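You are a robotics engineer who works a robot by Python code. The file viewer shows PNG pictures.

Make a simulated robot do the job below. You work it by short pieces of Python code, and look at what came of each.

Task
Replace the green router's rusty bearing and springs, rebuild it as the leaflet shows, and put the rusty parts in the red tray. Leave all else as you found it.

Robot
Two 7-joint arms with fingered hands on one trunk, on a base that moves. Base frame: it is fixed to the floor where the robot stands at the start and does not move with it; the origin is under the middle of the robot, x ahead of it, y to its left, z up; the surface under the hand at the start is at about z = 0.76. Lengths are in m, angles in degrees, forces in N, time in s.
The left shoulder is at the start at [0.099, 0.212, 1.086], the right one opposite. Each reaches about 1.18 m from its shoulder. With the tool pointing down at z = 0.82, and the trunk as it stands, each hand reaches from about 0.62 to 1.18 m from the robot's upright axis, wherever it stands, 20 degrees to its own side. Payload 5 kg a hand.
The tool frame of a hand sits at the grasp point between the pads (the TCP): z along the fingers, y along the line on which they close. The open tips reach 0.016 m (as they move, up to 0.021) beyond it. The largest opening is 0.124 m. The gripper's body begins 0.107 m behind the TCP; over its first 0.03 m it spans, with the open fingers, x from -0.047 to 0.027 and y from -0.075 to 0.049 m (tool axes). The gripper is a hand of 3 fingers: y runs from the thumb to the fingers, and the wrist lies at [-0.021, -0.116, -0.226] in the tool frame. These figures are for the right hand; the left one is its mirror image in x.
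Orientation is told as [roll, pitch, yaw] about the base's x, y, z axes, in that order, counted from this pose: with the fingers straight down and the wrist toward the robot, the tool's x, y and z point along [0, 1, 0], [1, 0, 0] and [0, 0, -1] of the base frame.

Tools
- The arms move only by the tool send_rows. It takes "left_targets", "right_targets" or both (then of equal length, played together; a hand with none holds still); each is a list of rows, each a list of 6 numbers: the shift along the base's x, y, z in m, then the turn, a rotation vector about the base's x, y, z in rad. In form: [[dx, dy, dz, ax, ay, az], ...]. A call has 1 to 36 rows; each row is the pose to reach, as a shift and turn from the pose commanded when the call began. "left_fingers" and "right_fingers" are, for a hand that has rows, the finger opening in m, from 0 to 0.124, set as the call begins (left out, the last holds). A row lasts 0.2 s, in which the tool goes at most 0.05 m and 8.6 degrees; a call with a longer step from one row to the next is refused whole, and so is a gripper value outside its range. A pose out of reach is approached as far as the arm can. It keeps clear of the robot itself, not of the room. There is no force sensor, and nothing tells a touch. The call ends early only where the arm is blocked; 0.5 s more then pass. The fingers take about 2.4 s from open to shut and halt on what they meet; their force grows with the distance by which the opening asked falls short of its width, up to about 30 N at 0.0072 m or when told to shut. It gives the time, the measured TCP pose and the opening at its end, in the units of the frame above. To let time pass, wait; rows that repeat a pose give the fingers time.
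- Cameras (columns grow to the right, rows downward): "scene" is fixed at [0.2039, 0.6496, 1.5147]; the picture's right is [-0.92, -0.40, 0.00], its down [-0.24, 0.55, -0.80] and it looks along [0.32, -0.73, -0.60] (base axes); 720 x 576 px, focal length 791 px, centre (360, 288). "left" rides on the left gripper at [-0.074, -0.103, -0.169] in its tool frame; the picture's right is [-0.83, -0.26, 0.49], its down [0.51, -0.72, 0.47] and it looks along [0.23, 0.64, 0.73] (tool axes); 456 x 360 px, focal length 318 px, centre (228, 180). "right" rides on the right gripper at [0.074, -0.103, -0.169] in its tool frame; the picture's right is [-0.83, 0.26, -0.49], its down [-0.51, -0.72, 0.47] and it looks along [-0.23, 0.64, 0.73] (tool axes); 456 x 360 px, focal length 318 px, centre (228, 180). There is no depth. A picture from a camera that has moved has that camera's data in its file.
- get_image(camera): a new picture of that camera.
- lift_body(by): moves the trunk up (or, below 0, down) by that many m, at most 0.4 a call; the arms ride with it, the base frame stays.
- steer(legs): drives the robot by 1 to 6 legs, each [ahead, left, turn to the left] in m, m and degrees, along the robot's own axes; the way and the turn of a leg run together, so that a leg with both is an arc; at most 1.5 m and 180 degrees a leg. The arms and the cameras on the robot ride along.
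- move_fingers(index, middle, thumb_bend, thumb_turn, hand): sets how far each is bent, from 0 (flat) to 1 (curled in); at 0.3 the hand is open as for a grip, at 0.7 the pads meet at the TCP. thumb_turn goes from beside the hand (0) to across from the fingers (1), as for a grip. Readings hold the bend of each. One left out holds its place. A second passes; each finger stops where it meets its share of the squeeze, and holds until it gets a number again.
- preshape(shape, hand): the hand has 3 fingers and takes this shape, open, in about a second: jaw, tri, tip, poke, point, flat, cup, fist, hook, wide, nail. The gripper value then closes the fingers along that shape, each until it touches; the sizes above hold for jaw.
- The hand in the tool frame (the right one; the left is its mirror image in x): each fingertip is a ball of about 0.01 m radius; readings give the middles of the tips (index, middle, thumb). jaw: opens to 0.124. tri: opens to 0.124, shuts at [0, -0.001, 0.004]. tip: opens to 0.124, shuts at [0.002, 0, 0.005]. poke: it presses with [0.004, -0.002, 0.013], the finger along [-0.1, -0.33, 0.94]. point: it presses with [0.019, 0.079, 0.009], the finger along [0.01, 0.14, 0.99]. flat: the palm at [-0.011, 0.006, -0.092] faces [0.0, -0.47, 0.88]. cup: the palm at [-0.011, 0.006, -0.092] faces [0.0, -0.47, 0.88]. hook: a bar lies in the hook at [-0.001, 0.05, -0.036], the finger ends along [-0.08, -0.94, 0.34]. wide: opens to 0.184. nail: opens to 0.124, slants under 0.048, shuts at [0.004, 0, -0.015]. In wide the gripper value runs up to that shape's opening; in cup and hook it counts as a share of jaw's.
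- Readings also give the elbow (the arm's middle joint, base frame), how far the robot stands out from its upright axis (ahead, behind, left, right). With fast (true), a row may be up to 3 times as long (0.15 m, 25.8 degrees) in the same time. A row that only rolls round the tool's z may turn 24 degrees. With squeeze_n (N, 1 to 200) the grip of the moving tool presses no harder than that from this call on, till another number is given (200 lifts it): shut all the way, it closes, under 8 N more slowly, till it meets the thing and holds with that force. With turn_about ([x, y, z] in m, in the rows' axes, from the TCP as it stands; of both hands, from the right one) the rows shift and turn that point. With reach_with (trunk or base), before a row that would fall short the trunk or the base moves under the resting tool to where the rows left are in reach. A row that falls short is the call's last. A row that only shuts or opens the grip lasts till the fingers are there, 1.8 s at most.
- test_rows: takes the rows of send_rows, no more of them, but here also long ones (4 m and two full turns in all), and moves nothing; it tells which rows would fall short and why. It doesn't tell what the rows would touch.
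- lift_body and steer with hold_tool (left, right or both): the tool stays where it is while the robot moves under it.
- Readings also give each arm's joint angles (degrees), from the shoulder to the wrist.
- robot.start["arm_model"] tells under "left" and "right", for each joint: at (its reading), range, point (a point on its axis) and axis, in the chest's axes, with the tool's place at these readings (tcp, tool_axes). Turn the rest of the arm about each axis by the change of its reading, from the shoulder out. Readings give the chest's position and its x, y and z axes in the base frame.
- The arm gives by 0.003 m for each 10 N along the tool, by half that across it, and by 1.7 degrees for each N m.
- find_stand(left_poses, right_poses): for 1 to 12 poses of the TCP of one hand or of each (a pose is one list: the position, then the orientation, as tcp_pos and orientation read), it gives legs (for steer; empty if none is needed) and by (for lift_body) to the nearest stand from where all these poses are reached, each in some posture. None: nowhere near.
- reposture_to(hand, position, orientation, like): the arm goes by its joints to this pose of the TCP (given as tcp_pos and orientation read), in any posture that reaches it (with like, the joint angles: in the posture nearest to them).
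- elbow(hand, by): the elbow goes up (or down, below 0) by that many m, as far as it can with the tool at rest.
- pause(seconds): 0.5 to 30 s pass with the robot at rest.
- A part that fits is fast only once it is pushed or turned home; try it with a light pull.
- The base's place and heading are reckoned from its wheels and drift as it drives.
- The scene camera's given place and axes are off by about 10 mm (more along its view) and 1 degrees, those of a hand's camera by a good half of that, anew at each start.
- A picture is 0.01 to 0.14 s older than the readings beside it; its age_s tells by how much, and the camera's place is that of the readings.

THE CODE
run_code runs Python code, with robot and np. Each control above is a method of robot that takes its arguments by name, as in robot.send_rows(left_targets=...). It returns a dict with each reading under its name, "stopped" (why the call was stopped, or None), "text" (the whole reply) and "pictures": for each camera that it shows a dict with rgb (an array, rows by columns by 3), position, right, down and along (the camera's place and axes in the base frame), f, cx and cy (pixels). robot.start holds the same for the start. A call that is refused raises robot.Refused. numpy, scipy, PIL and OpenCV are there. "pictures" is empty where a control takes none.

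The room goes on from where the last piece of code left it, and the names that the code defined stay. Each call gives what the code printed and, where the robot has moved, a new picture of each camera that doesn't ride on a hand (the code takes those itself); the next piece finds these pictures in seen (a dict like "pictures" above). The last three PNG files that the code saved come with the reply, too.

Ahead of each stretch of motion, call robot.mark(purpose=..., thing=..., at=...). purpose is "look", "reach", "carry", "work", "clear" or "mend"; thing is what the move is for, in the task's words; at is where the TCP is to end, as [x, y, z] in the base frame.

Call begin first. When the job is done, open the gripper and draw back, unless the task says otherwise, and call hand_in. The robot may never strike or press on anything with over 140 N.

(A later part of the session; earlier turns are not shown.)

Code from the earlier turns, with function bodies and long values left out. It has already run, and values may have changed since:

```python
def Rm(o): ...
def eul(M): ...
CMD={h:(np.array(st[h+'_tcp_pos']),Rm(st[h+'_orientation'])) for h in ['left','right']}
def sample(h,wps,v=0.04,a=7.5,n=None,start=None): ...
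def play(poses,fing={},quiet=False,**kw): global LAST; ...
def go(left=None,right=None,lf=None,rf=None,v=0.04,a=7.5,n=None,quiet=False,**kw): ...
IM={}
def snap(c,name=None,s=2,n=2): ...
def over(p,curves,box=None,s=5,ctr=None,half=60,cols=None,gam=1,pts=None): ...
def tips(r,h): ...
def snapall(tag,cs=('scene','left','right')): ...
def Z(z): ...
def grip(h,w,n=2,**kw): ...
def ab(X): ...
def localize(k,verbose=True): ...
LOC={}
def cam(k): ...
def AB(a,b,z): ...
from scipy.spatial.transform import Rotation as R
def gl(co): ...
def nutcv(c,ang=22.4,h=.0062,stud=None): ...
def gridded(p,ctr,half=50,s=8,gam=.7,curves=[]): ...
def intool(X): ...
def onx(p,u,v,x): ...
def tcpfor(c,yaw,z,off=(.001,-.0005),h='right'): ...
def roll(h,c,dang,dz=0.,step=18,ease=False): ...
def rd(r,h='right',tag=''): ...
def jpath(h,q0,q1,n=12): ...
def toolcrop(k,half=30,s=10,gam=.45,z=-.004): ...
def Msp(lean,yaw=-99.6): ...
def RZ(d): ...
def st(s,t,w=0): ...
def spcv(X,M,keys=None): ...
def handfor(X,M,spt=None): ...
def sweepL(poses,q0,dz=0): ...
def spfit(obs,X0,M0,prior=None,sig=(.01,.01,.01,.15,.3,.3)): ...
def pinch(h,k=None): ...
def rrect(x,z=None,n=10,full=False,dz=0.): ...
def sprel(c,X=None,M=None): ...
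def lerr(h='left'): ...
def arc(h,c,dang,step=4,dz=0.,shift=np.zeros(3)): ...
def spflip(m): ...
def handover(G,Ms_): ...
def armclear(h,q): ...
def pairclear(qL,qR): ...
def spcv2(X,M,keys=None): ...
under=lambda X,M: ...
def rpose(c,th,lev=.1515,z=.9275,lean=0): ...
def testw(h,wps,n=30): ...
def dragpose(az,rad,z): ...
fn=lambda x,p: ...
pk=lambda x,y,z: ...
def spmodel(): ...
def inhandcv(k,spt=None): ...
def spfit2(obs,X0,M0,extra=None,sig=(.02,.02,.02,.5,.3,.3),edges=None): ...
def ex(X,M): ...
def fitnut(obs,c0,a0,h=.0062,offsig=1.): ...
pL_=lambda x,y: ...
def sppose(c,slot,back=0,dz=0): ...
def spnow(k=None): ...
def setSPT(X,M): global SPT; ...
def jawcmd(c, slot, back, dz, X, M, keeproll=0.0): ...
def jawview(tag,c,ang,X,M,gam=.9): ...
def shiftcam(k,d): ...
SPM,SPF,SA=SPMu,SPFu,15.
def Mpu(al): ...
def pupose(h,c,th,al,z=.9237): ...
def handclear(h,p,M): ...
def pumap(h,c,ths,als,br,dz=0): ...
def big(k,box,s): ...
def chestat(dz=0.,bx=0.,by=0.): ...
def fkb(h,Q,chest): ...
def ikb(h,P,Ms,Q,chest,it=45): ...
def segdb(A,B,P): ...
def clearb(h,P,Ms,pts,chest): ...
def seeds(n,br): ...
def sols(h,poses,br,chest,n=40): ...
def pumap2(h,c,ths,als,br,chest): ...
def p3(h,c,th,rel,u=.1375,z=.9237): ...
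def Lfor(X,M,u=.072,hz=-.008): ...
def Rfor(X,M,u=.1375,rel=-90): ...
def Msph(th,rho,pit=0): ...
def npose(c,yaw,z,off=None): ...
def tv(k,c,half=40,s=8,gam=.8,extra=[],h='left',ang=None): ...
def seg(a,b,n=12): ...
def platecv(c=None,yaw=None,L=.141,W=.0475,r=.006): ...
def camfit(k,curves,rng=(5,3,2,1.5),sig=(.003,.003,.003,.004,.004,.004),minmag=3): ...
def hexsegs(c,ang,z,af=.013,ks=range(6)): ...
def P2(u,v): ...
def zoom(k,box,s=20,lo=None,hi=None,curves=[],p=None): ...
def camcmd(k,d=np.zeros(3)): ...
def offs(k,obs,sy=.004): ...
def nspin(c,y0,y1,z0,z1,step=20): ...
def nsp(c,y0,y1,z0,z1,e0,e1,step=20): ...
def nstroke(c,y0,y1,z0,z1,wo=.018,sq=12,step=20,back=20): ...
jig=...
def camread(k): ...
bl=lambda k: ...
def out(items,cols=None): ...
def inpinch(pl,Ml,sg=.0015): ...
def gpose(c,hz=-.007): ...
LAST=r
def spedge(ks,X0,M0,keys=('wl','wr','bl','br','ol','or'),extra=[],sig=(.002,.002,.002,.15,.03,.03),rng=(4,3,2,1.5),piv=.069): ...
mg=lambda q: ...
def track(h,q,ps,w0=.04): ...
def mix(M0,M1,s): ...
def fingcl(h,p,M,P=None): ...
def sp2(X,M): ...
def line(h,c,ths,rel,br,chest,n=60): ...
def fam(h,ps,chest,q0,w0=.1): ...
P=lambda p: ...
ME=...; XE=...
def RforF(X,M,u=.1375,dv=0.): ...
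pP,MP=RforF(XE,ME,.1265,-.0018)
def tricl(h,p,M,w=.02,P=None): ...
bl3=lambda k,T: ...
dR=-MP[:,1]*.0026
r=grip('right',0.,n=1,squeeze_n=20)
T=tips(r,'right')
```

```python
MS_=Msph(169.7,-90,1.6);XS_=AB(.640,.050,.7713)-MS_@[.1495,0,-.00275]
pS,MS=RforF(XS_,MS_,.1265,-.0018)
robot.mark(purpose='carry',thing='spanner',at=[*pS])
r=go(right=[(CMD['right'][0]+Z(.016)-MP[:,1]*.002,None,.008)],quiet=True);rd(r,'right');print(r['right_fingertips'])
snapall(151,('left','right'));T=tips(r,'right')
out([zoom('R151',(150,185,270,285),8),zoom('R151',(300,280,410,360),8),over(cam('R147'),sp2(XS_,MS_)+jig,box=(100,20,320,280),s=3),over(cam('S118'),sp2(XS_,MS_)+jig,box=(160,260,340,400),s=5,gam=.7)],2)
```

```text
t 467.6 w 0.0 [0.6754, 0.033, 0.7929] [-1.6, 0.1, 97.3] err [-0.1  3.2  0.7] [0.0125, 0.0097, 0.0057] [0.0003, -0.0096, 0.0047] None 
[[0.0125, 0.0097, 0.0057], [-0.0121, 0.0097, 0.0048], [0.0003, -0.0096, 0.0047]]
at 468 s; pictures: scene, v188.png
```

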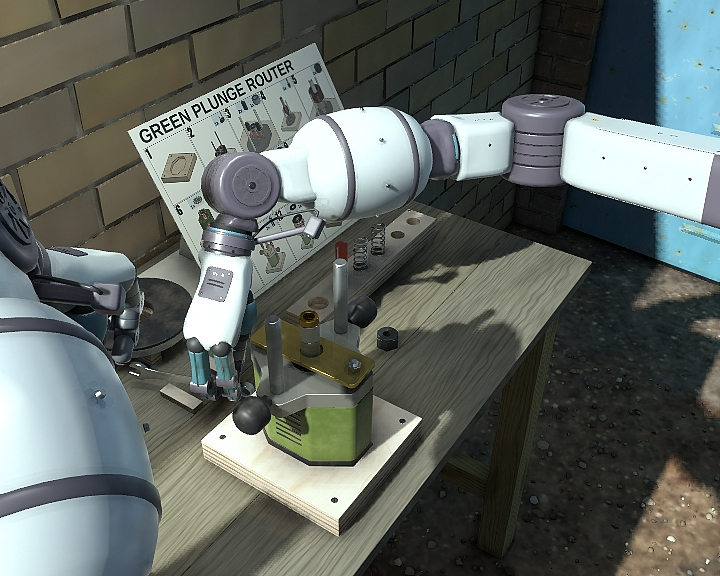

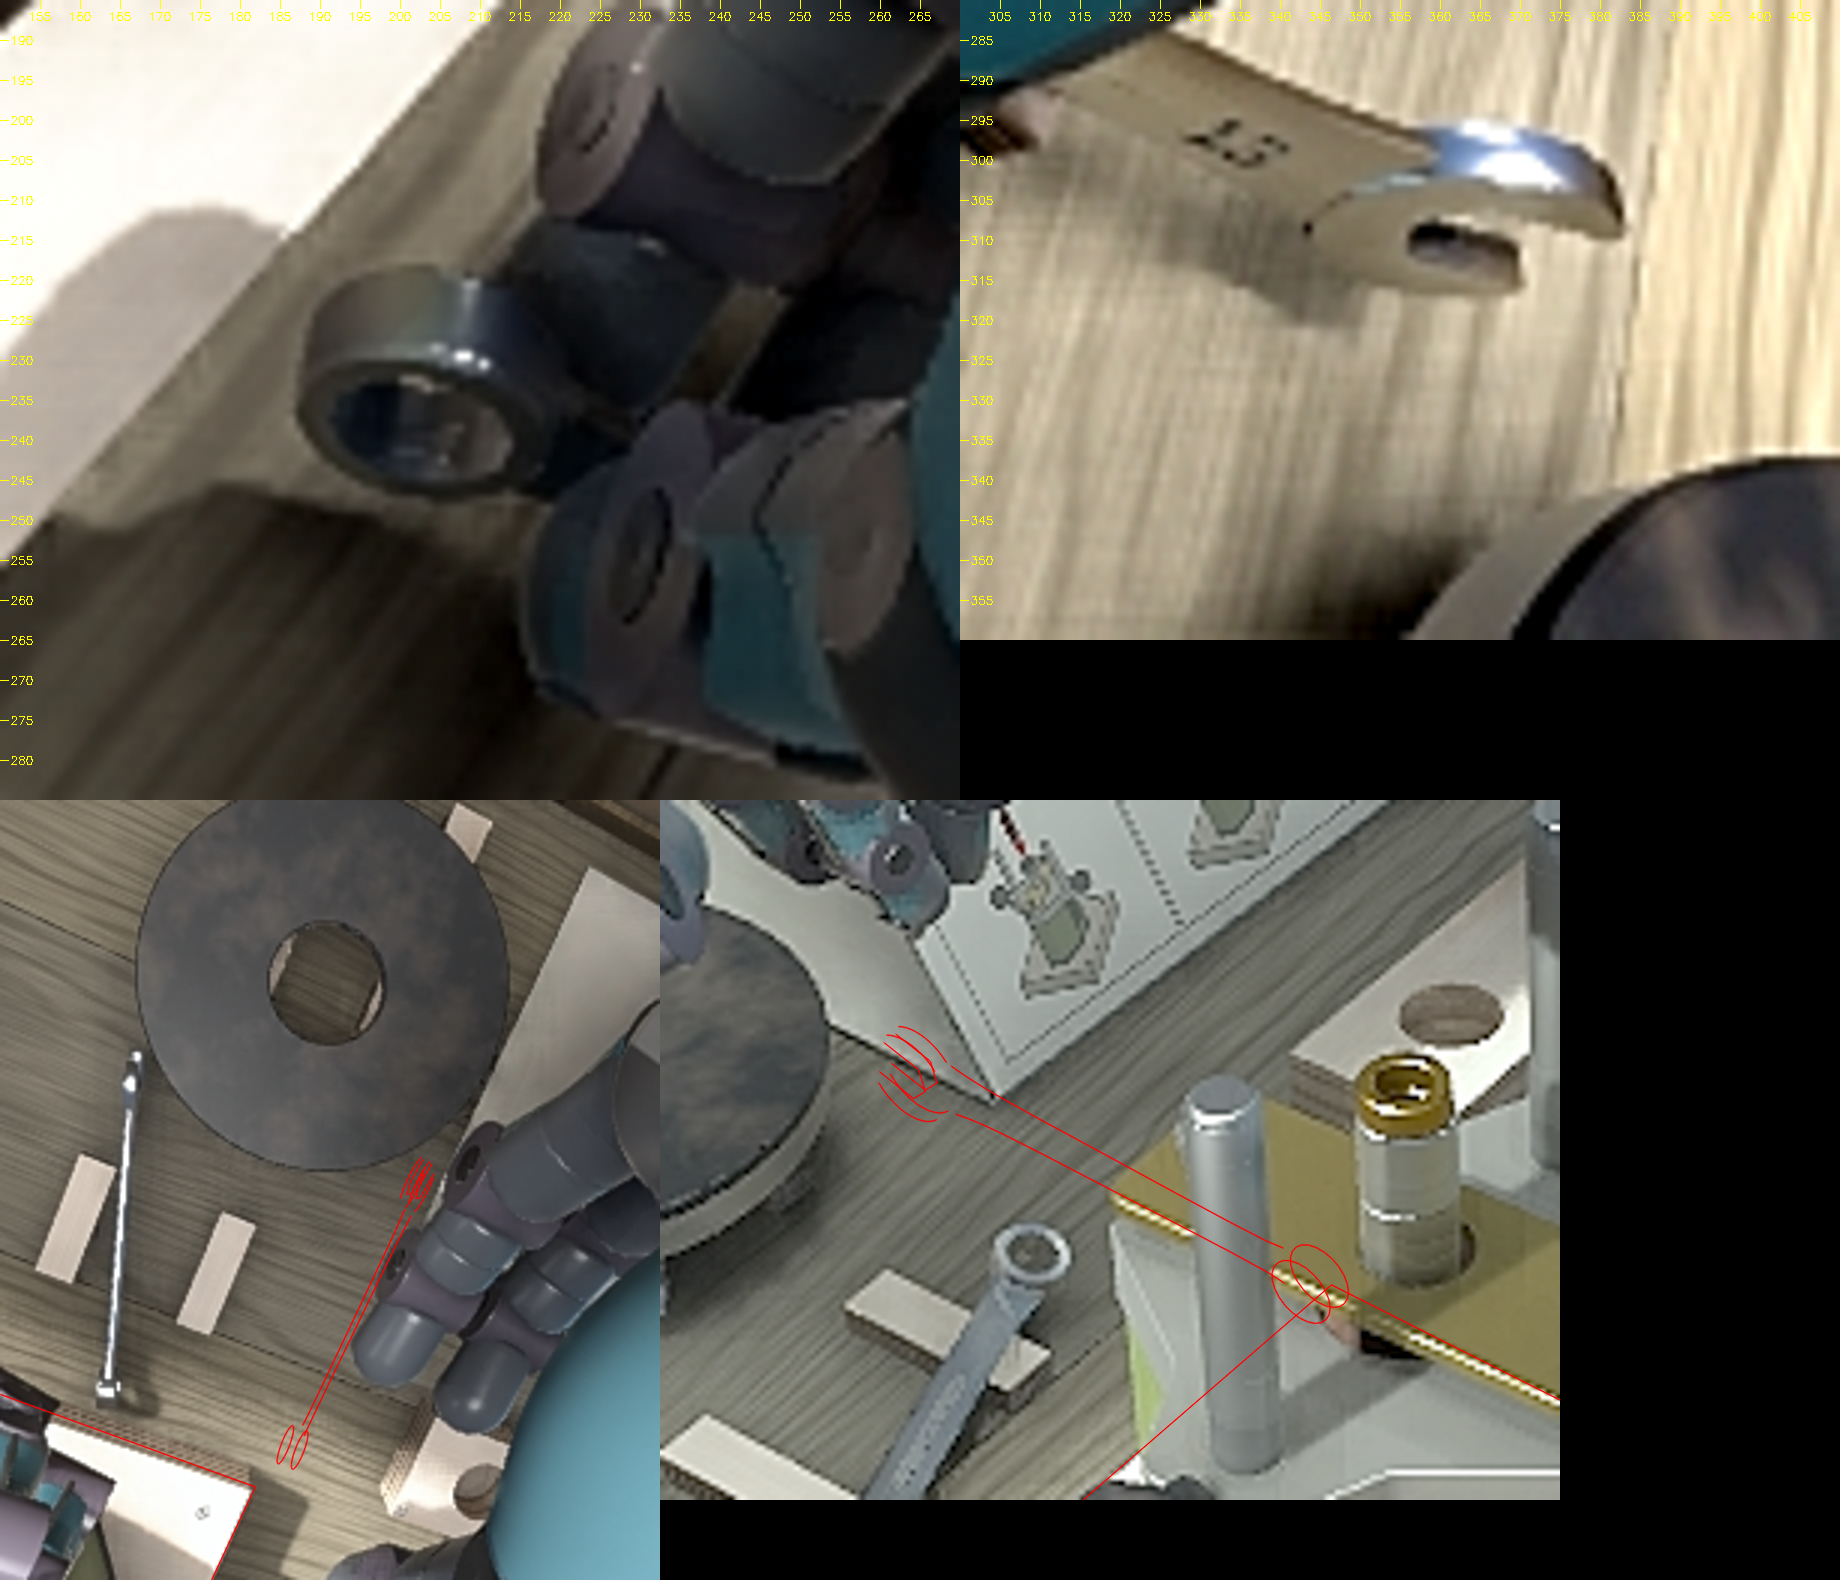

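```python
for k in('R150','R151'): LOC[k]=camread(k)
localize('L151');localize('L150')
SPF['ringb']=np.array([.1495,0,-.0068]);SPF['tlo']=SPF['tl']
def inpad(k,u=.1265):
    pl=np.array(IM[k]['last']['right_tcp_pos']);Ml=IM[k]['cmd'][1]
    def ex(X,M):
        c=Ml.T@(X+M@[u,0,-.00275]-pl);return [c[0]/.003,(c[1])/.0007,(c[2]-.005)/.003]
    return ex
out([zoom('R151',(330,285,395,330),14),zoom('S151',(115,345,175,390),14),zoom('R150',(335,292,400,337),14),zoom('S150',(115,345,175,390),14) if 'S150' in IM else zoom('S148',(115,345,175,390),14)],2) if 'S151' in IM or snap('scene','S151',0,3) is not None else None
```

```text
L151 34 dp [-1.7 -0.5  0.6] [ 0.05 -0.05  0.01] sd [0.32 0.35 0.52]
L150 33 dp [-1.5 -0.7  0.5] [ 0.04 -0.04  0.01] sd [0.32 0.35 0.54]
at 468 s; pictures: v189.png
```

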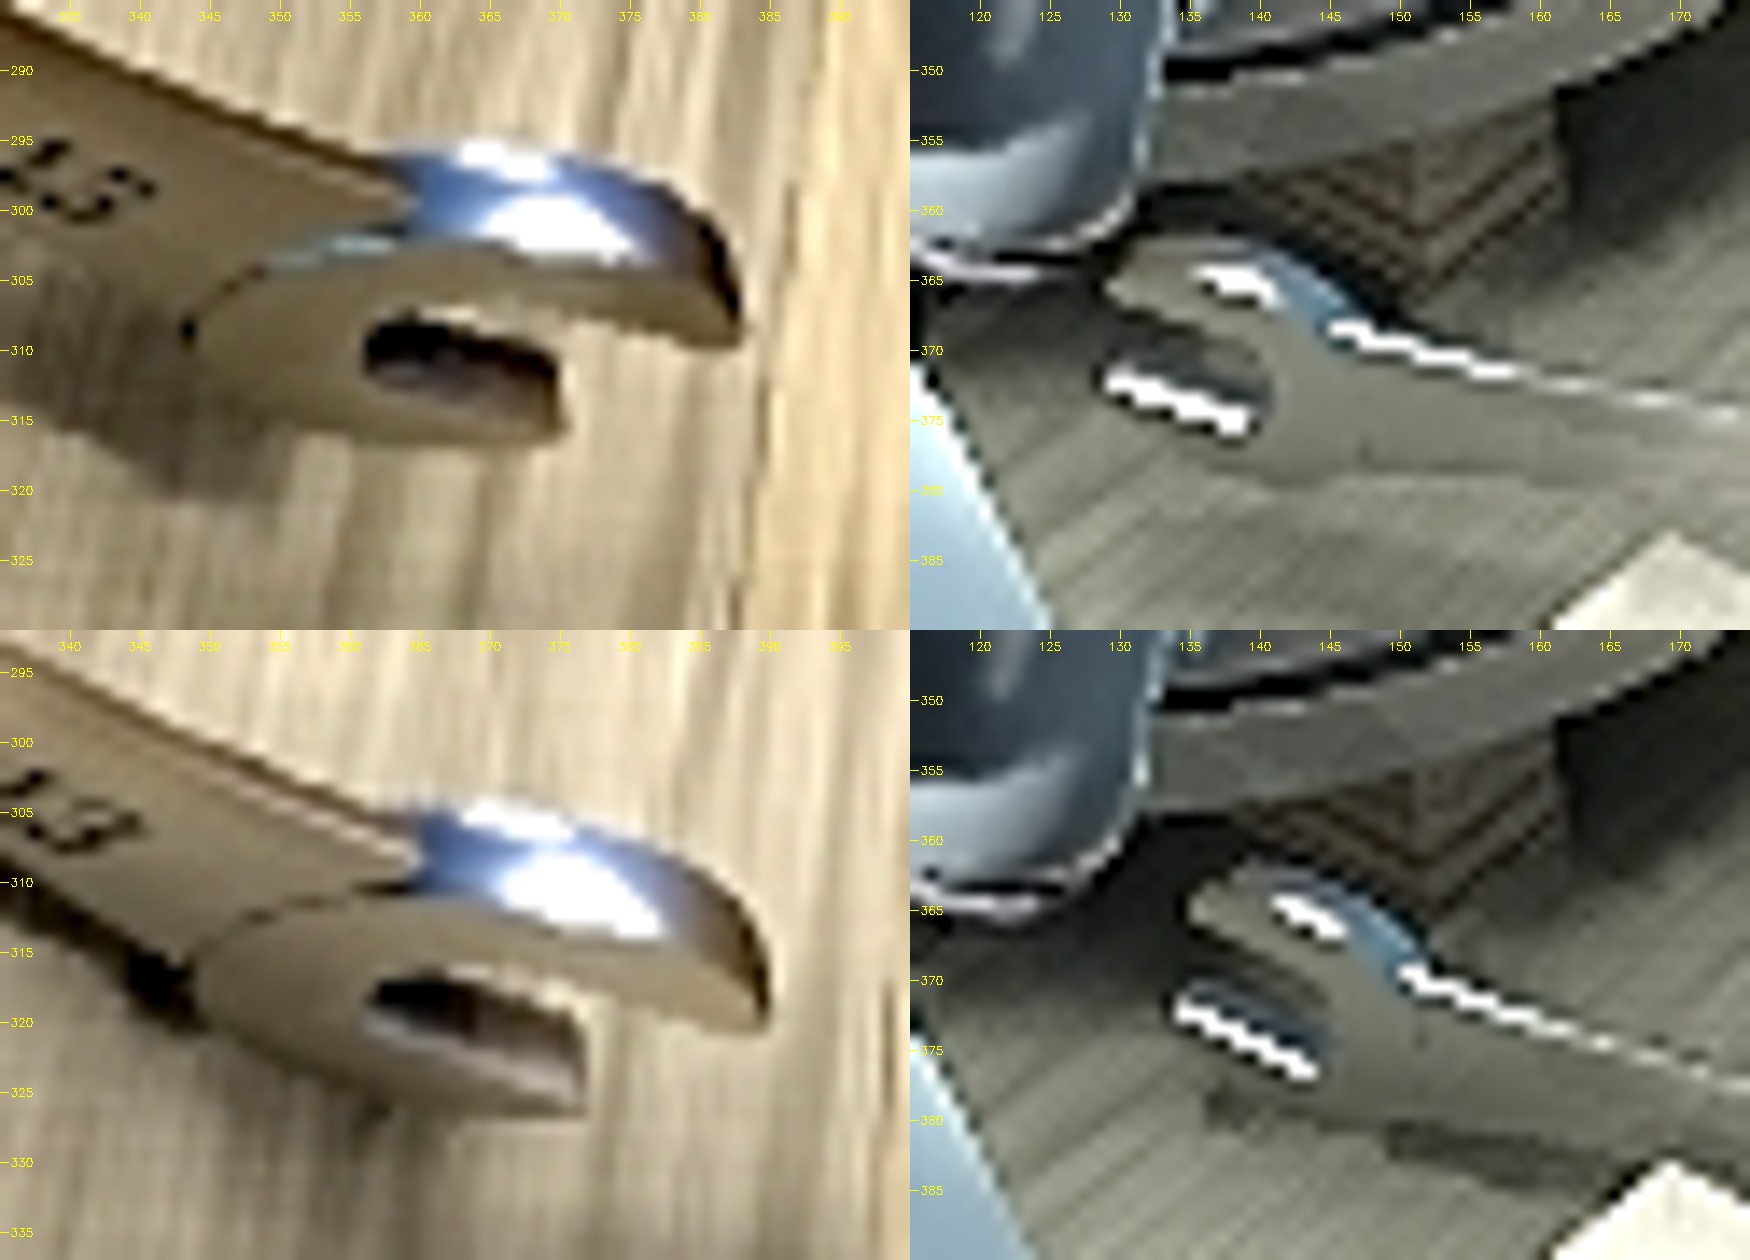

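```python
SPF['trb']=SPF['tr']*[1,1,0]+[0,0,-.0047];SPF['tlb']=SPF['tl']*[1,1,0]+[0,0,-.0047]
X0_,M0_=spfit2([('R150','tr',389.5,320.7),('R150','tl',376.8,325.8),('S148','trb',135,365.3),('S148','tlb',134.2,372.3),('R150','ring',202,237.5)],XE,ME,inpad('R150'))
X1,M1=spfit2([('R151','tr',382.5,309.7),('R151','tl',370.2,315.5),('S151','trb',129,365.7),('S151','tlb',129.2,372.8),('R151','ring',202.5,238)],XE+Z(.01),ME,inpad('R151'))
FF=np.array([[1.,0,0],[0,0,1],[0,-1,0]])
def inhandF(k,X,M):
    pl=np.array(IM[k]['last']['right_tcp_pos']);Ml=IM[k]['cmd'][1];Mr=Ml.T@M
    print(k,'ring mid in tool',(Ml.T@(X+M@[.1495,0,-.00275]-pl)).round(4),'seat',(Ml.T@(X+M@[0,0,-.00275]-pl)).round(4),'rot',R.from_matrix(FF@Mr).as_euler('xyz',degrees=True).round(1));return Ml.T@(X-pl),Mr
inhandF('R150',X0_,M0_);inhandF('R151',X1,M1);print(X1[2]-.0147-.761)
```

```text
res [-1.7  0.   0.5  0.2 -1.4 -0.6 -2.  -1.2 -0.6 -1.   0.2 -1.8  0.1] sd [0.0003 0.0003 0.0004 0.0338 0.0041 0.0064]
X [0.8011 0.0473 0.7776] roll,pitch,yaw [ -88.4    2.8 -171.9]
res [-2.9 -0.9 -0.6 -0.3 -0.3 -2.2 -1.7 -3.3  0.8  0.4 -0.2  0.5  0.8] sd [0.0003 0.0003 0.0004 0.0349 0.0039 0.006 ]
X [0.8005 0.0562 0.7875] roll,pitch,yaw [ -84.4    0.8 -168.4]
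R150 ring mid in tool [ 0.0235 -0.0017  0.0058] seat [-0.1259  0.001   0.0026] rot [ 1.6 -1.   1.2]
R151 ring mid in tool [ 0.0224 -0.0015  0.0071] seat [-0.1266  0.0103  0.0092] rot [ 5.6 -4.5 -0.8]
0.011778533355346954
at 468 s; pictures: none, as the robot has not moved
```

```python
SPR=inhandF('R151',X1,M1)
MS=Rm([0,0,75.7])@Rm([0,0,0]).T@Rm([0,0,0]);MS=R.from_euler('z',75.7-97.1,degrees=True).as_matrix()@MP
ringT=SPR[0]+SPR[1]@[.1495,0,-.00275];pS=AB(.640,.050,.7716)-MS@ringT;print(pS.round(4),eul(MS),ab(pS+MS@(SPR[0]+SPR[1]@[-.012,0,-.00275])))
eR=np.array([.0003,.002,.0005]);p0=CMD['right'][0]
wr=[(p0+Z(.044),None,.03),(pS+Z(.06)-eR,MS,.04),(pS+Z(.015)-eR,MS,.025),(pS+Z(.0005)-eR,MS,.008)]
ps=testw('right',wr,len(sample('right',wr)));print(len(ps),[round(armclear('right',q),3) for q,e in track('right',np.array(LAST['right_joint angles']),ps)])
robot.mark(purpose='carry',thing='spanner',at=[*pS])
r=play({'right':ps},quiet=True);rd(r,'right');print(r['right_fingertips'],np.array(r['right_tcp_pos'])-pS)
snapall(152);LOC['R152']=camread('R152')
out([zoom('R152',(150,185,270,285),8,curves=sp2(XS_,MS_)),zoom('R152',(300,280,410,360),8,curves=sp2(XS_,MS_))],2)
```

```text
R151 ring mid in tool [ 0.0224 -0.0015  0.0071] seat [-0.1266  0.0103  0.0092] rot [ 5.6 -4.5 -0.8]
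[ 0.6605 -0.0693  0.7793] [-1.6    -0.     75.7088] [0.8015 0.0515 0.7738]
every row is in reach
right 
9 [np.float64(0.031), np.float64(0.028), np.float64(0.032), np.float64(0.046), np.float64(0.059), np.float64(0.061), np.float64(0.061), np.float64(0.06), np.float64(0.059)]
 t 469.8 w 0.0 [0.6607, -0.0691, 0.7791] [-1.5, 0.0, 75.7] err [ 0.5  2.2 -0.2] [0.0129, 0.0095, 0.005] [0.0003, -0.0096, 0.0047] None 
[[0.0129, 0.0095, 0.005], [-0.0104, 0.0093, 0.005], [0.0003, -0.0096, 0.0047]] [ 0.0002  0.0002 -0.0002]
at 470 s; pictures: scene, v190.png
```

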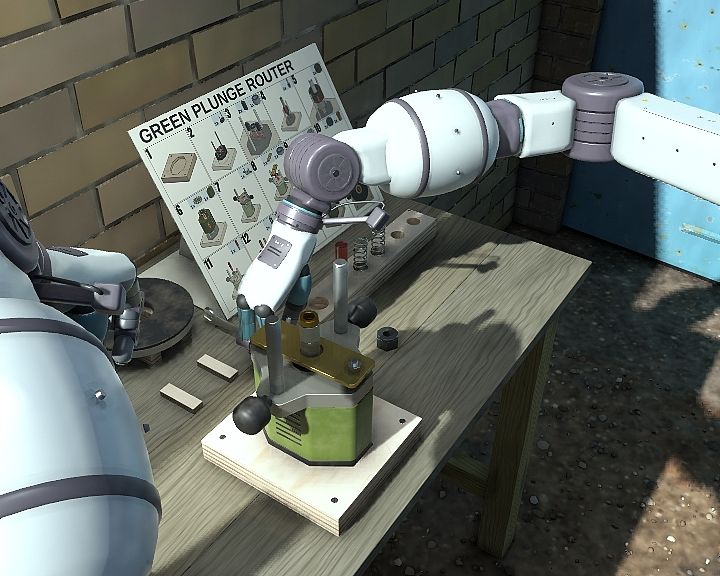

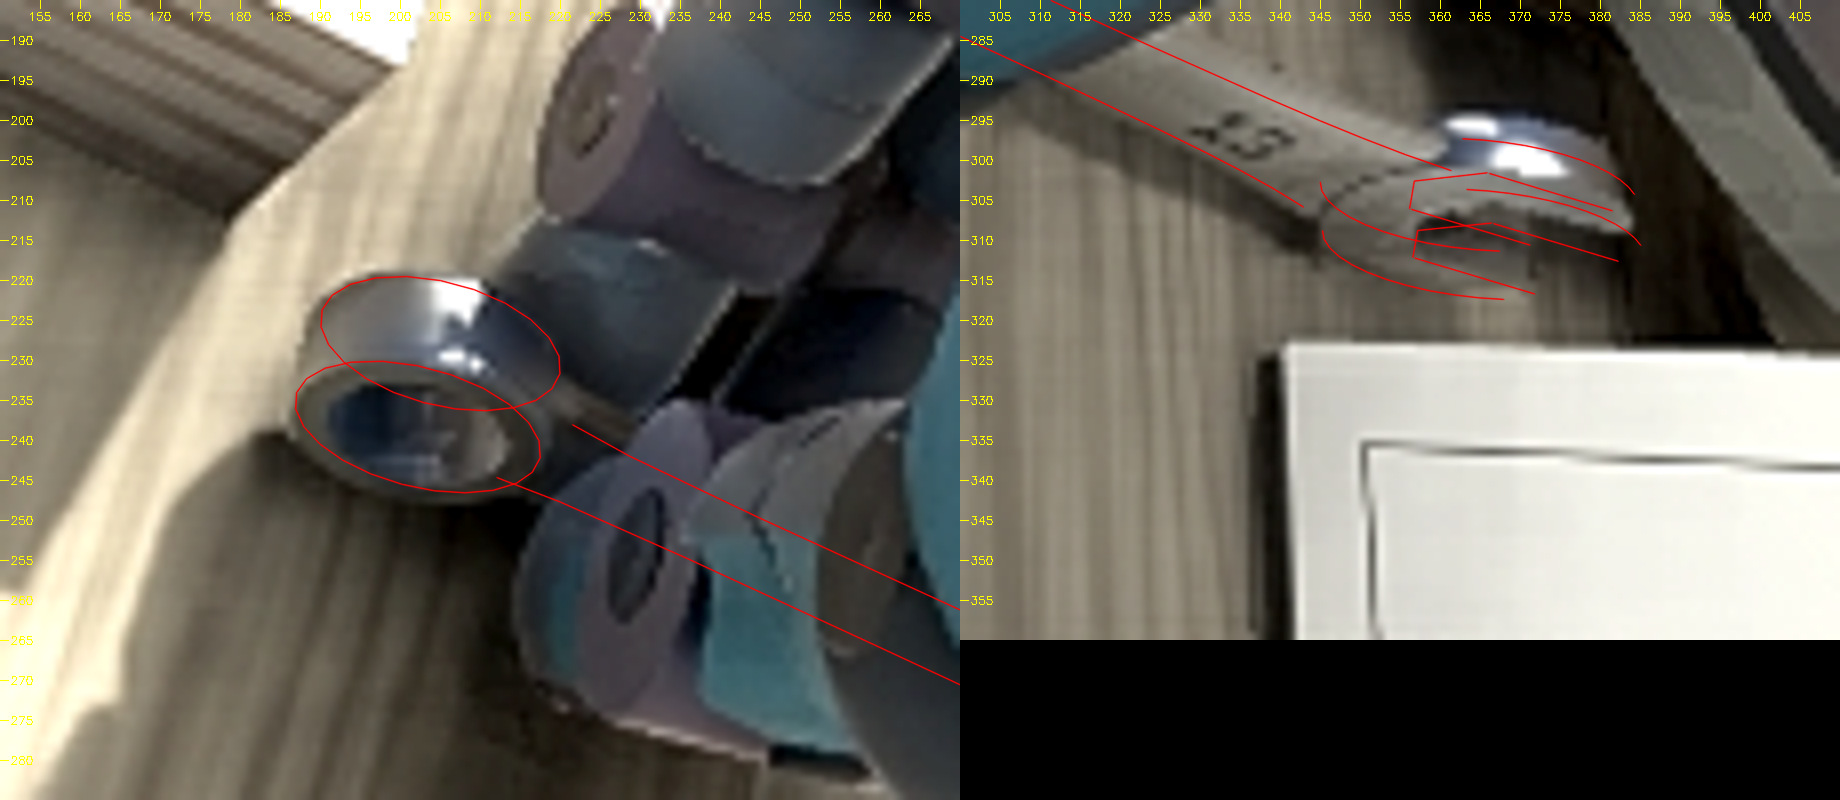

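```python
robot.mark(purpose='reach',thing='spanner',at=[*(pS+MS[:,0]*.01)])
p1=CMD['right'][0]-Z(.002)
r=play({'right':[(p1,MS)]},quiet=True)
MS2=R.from_euler('z',3.5,degrees=True).as_matrix()@MS
p2=p1+MS2[:,0]*.0103-MS2[:,1]*.0005
r=play({'right':[(p1,MS),((p1+p2)/2,mix(MS,MS2,.5)),(p2,MS2)]},{'right':.013},quiet=True);rd(r,'right');print(r['right_fingertips'])
snapall(153);LOC['R153']=camread('R153');T=tips(r,'right')
print('index vs ring (tool)',MS2.T@(T[0]-(XS_+MS_@[.1495,0,-.00275])))
out([zoom('R153',(170,185,290,285),8,curves=sp2(XS_,MS_)+bl3('R153',T)),zoom('R153',(320,280,430,360),8,curves=sp2(XS_,MS_))],2)
```

```text
t 472.3 w 0.0134 [0.6502, -0.0692, 0.7774] [-1.7, 0.1, 79.0] err [0.2 0.6 0.4] [0.0128, 0.0166, 0.0047] [0.0002, -0.0181, 0.0039] None 
[[0.0128, 0.0166, 0.0047], [-0.0115, 0.017, 0.0054], [0.0002, -0.0181, 0.0039]]
index vs ring (tool) [ 0.0005  0.0149 -0.001 ]
at 472 s; pictures: scene, v191.png
```

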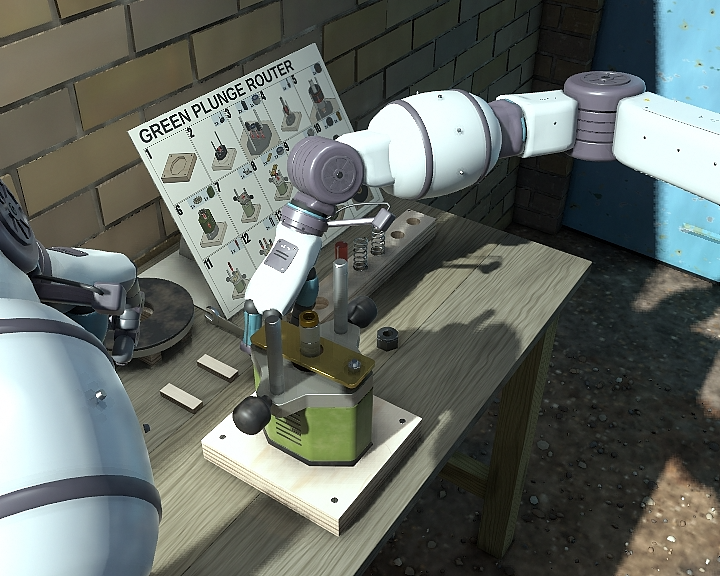

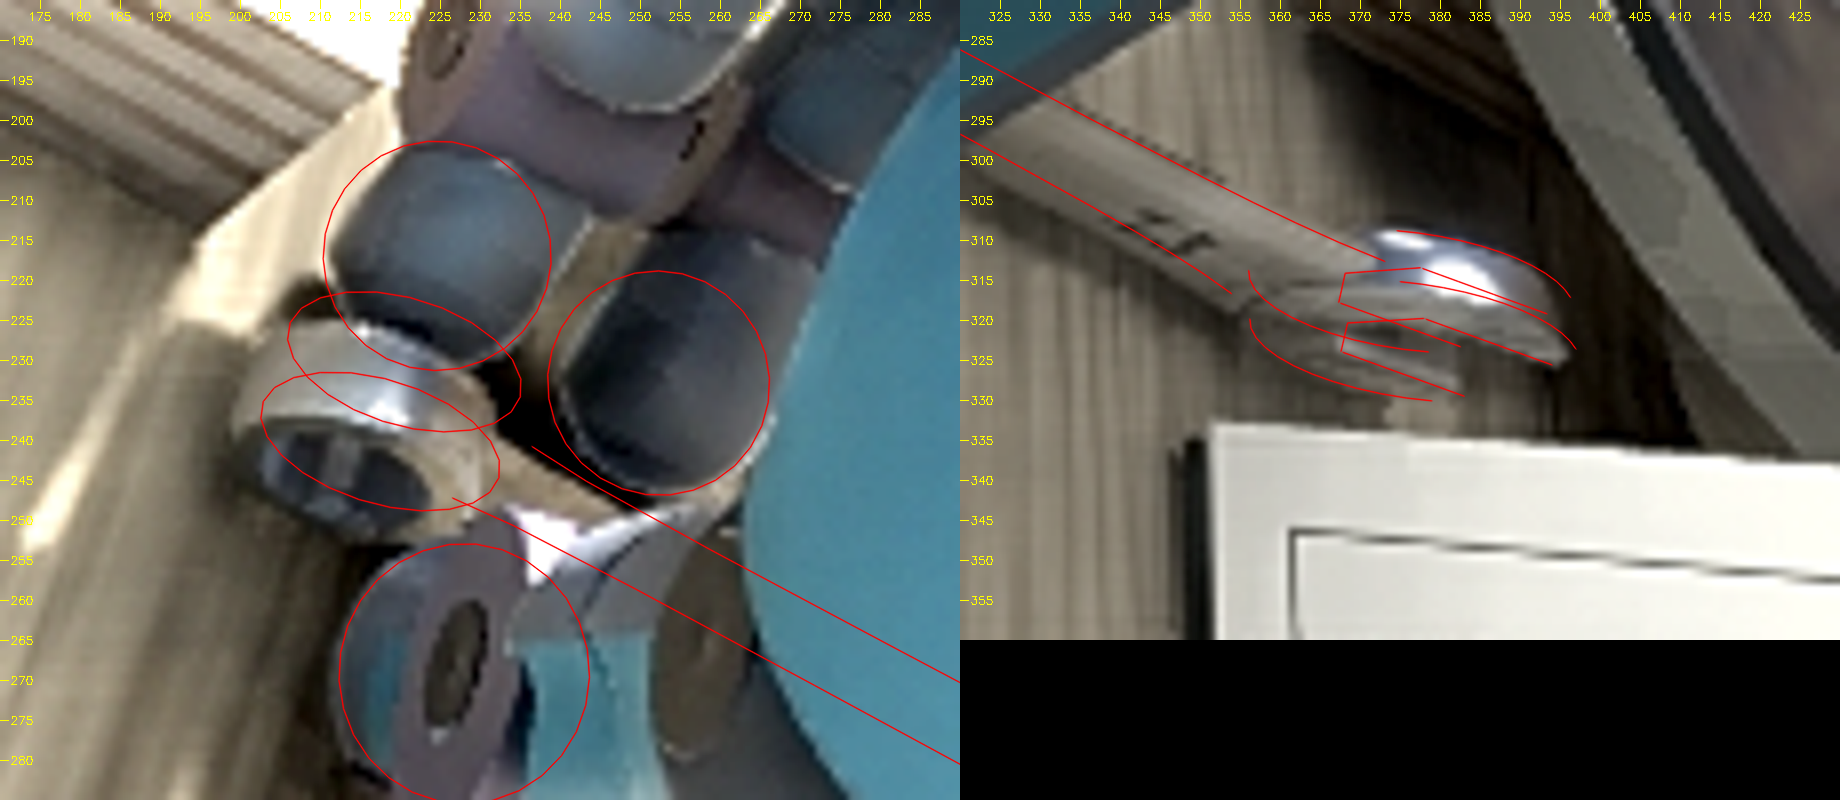

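```python
p3_=CMD['right'][0]+MS2[:,0]*.0012-MS2[:,1]*.001
r=play({'right':[(p3_,MS2)]*2},{'right':0.},quiet=True,squeeze_n=6);rd(r,'right');print(r['right_fingertips'])
r=grip('right',0.,n=1,squeeze_n=24)
snapall(154);LOC['R154']=camread('R154');T=tips(r,'right')
out([zoom('R154',(170,185,290,285),8,curves=sp2(XS_,MS_)+bl3('R154',T)),zoom('R154',(320,280,430,360),8,curves=sp2(XS_,MS_))],2)
```

```text
t 473.2 w 0.0025 [0.6477, -0.069, 0.778] [-1.7, 0.1, 79.0] err [-0.9  1.6  1. ] [0.0116, 0.0084, 0.0053] [-0.0002, -0.0156, 0.0038] None 
[[0.0116, 0.0084, 0.0053], [-0.0121, 0.0092, 0.0049], [-0.0002, -0.0156, 0.0038]]
right t 473.7 w 0.0041 tips [[0.0116, 0.0084, 0.0053], [-0.013, 0.0091, 0.0048], [-0.0009, -0.011, 0.0029]] err [-0.9  1.5  0.7] [-1.7, 0.0, 79.0] None
at 474 s; pictures: scene, v192.png
```

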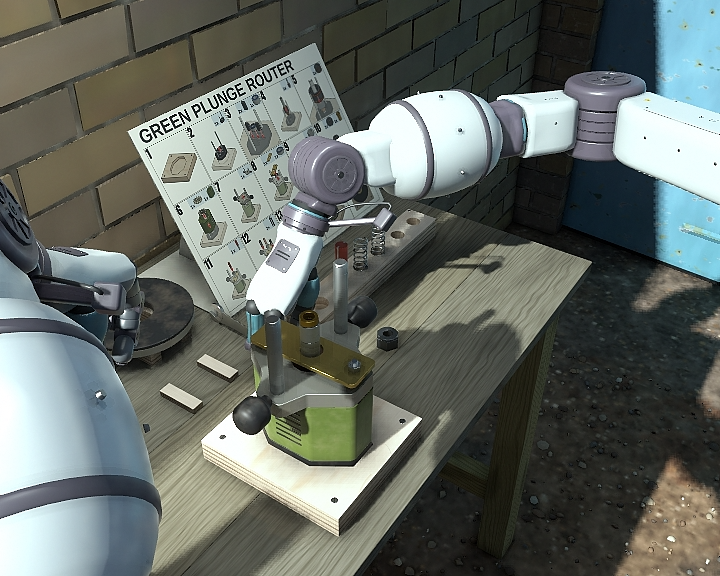

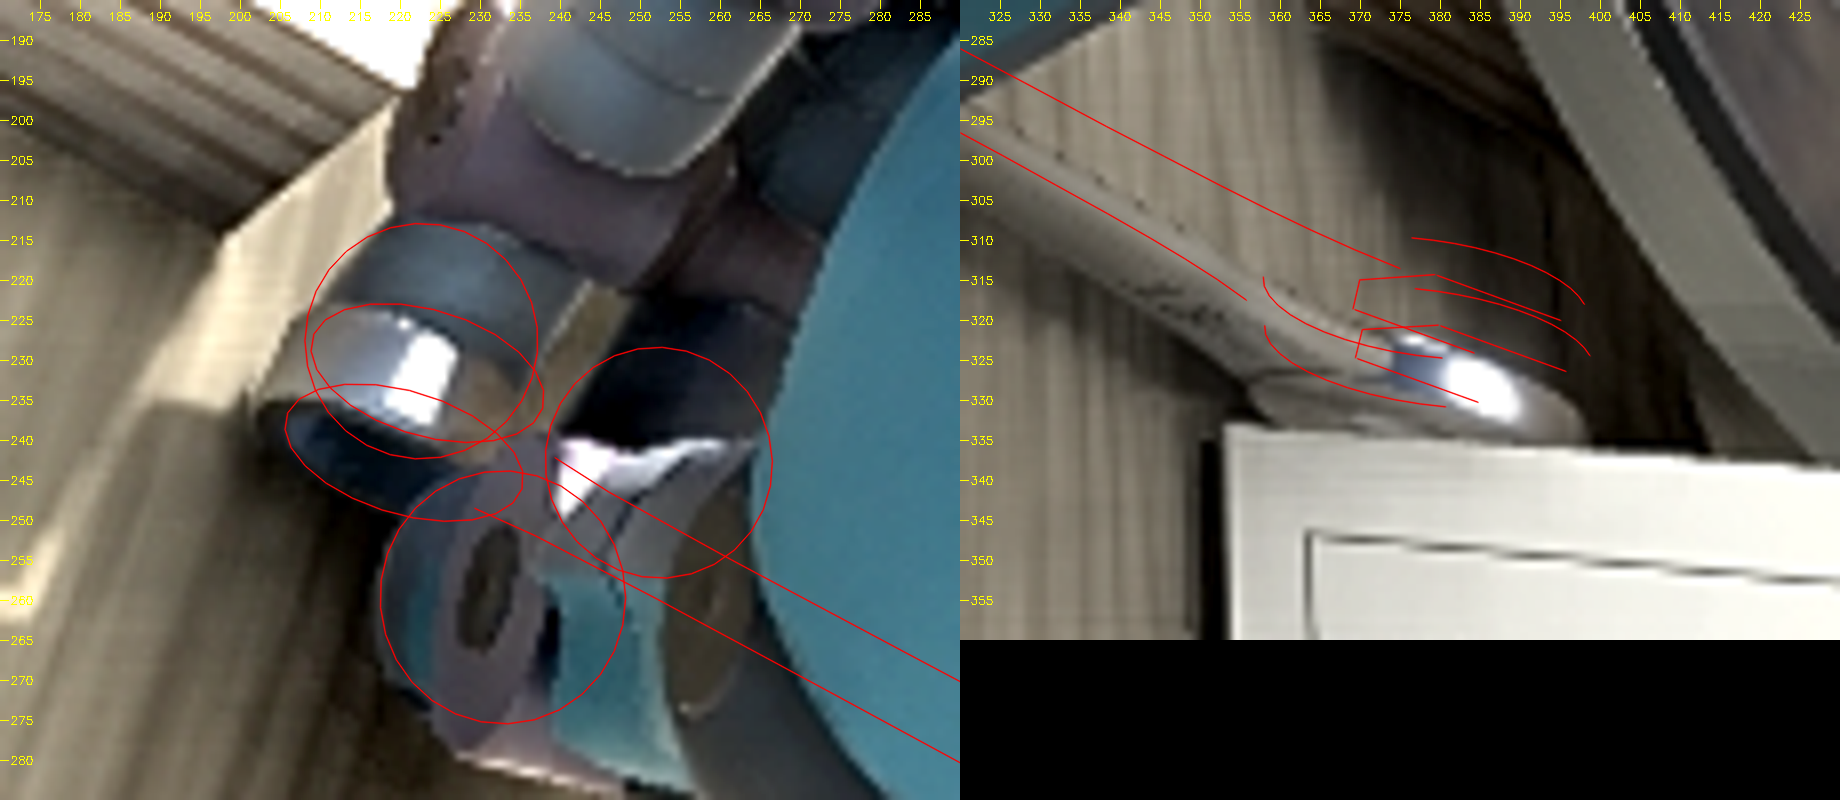

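```python
robot.mark(purpose='carry',thing='spanner',at=[.373,-.019,.9237])
M3=R.from_euler('z',2.5,degrees=True).as_matrix()@MS2;p0=CMD['right'][0]
r=go(right=[(p0+Z(.012),M3,.008),(p0+Z(.055),M3,.022)],quiet=True);rd(r,'right');print(r['right_fingertips'])
snapall(155);LOC['R155']=camread('R155');localize('L155')
out([zoom('R155',(190,205,260,265),13),zoom('R155',(335,295,415,355),13),zoom('S155',(180,270,240,320),13),big('L155',(0,0,456,360),2)],2)
```

```text
t 475.2 w 0.0026 [0.6508, -0.0698, 0.8339] [-1.7, 0.0, 81.5] err [2.2 0.8 1.9] [0.013, 0.0078, 0.004] [-0.0009, -0.011, 0.0029] None 
[[0.013, 0.0078, 0.004], [-0.0133, 0.0083, 0.0034], [-0.0009, -0.011, 0.0029]]
L155 68 dp [-1.5 -1.   0.7] [ 0.08 -0.04  0.03] sd [0.27 0.26 0.46]
at 475 s; pictures: scene, v193.png
```

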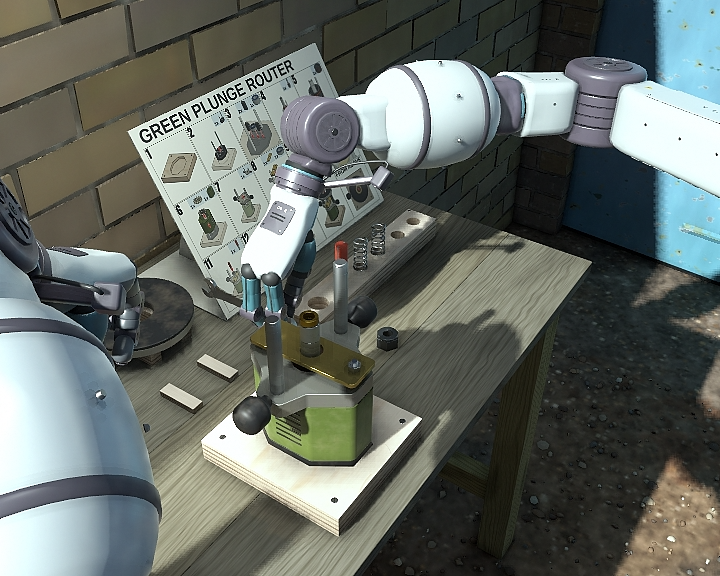

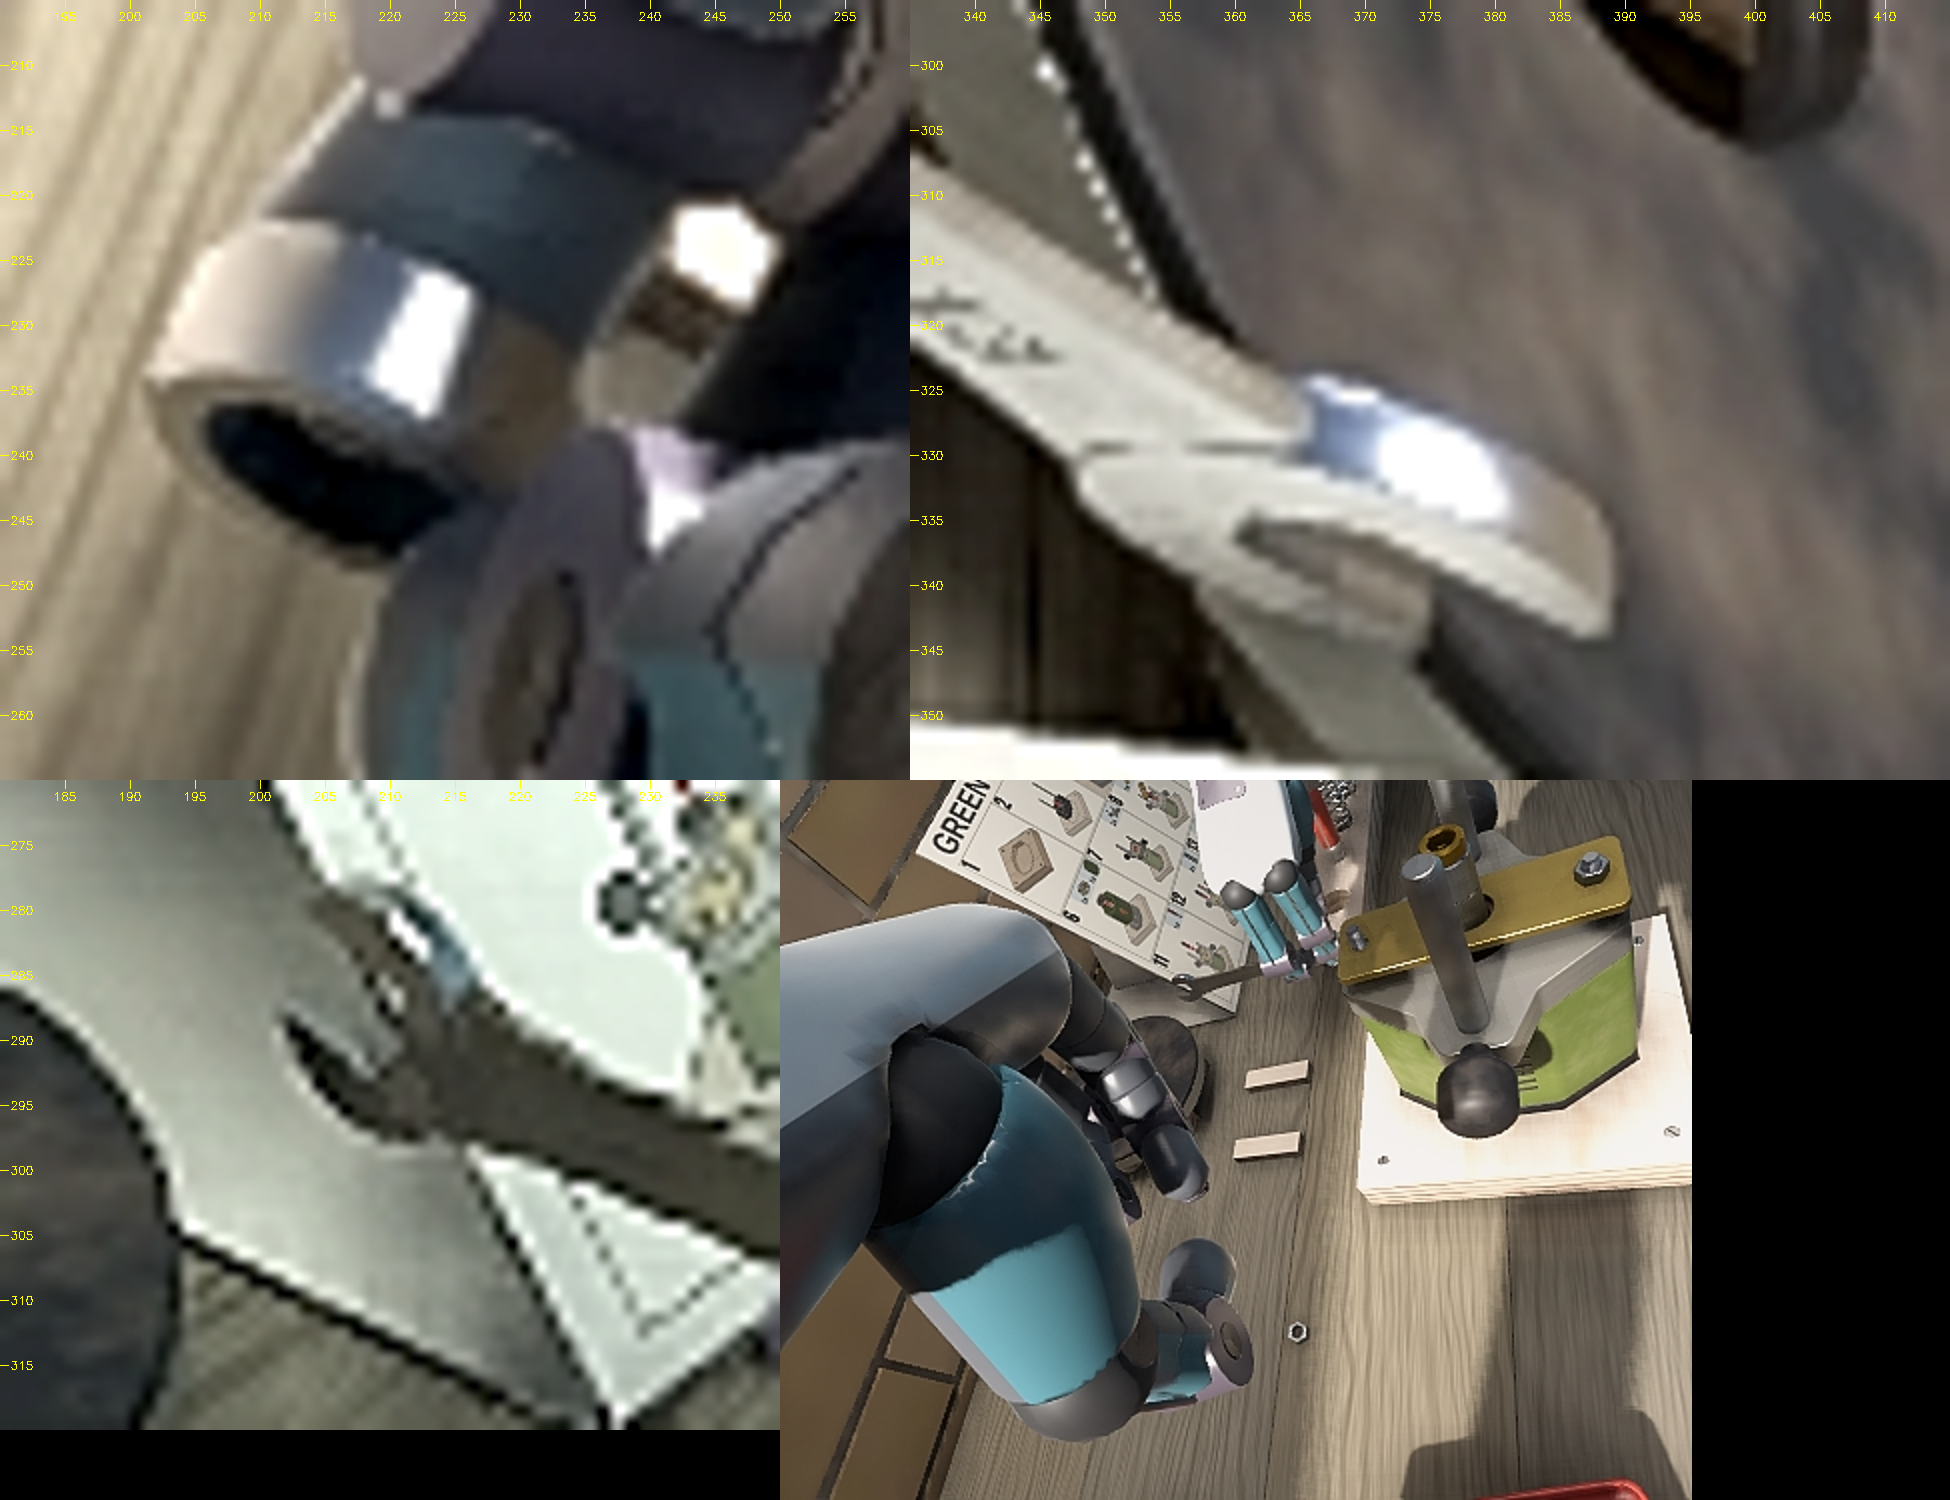

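```python
X1,M1=spfit2([('R155','tr',388.5,343.7),('R155','tl',374.5,344.3),('S155','trb',204,279.5),('S155','tlb',201.8,288.3),('R155','ring',215.5,241.3),('R155','apex',360,335,1.)],XS_+Z(.055),MS_,inpad('R155',.1375))
SPR=inhandF('R155',X1,M1)
out([zoom('R155',(190,205,260,265),9,curves=sp2(X1,M1)),zoom('R155',(335,295,415,355),9,curves=sp2(X1,M1)),zoom('S155',(180,270,240,320),10,curves=sp2(X1,M1)),zoom('L155',(185,80,255,125),12,curves=sp2(X1,M1))],2)
```

```text
res [-3.4 -1.  -0.  -0.1 -0.6 -1.6  0.5 -4.2  1.   1.   0.7 -0.5  0.   0.9  0.9] sd [0.0004 0.0002 0.0004 0.0338 0.0035 0.0059]
X [ 0.7852 -0.0997  0.8236] roll,pitch,yaw [-98.1  -1.  168.3]
R155 ring mid in tool [0.012  0.0014 0.007 ] seat [-0.1371 -0.0075  0.0137] rot [-8.1  3.4 -2.6]
at 475 s; pictures: v194.png
```

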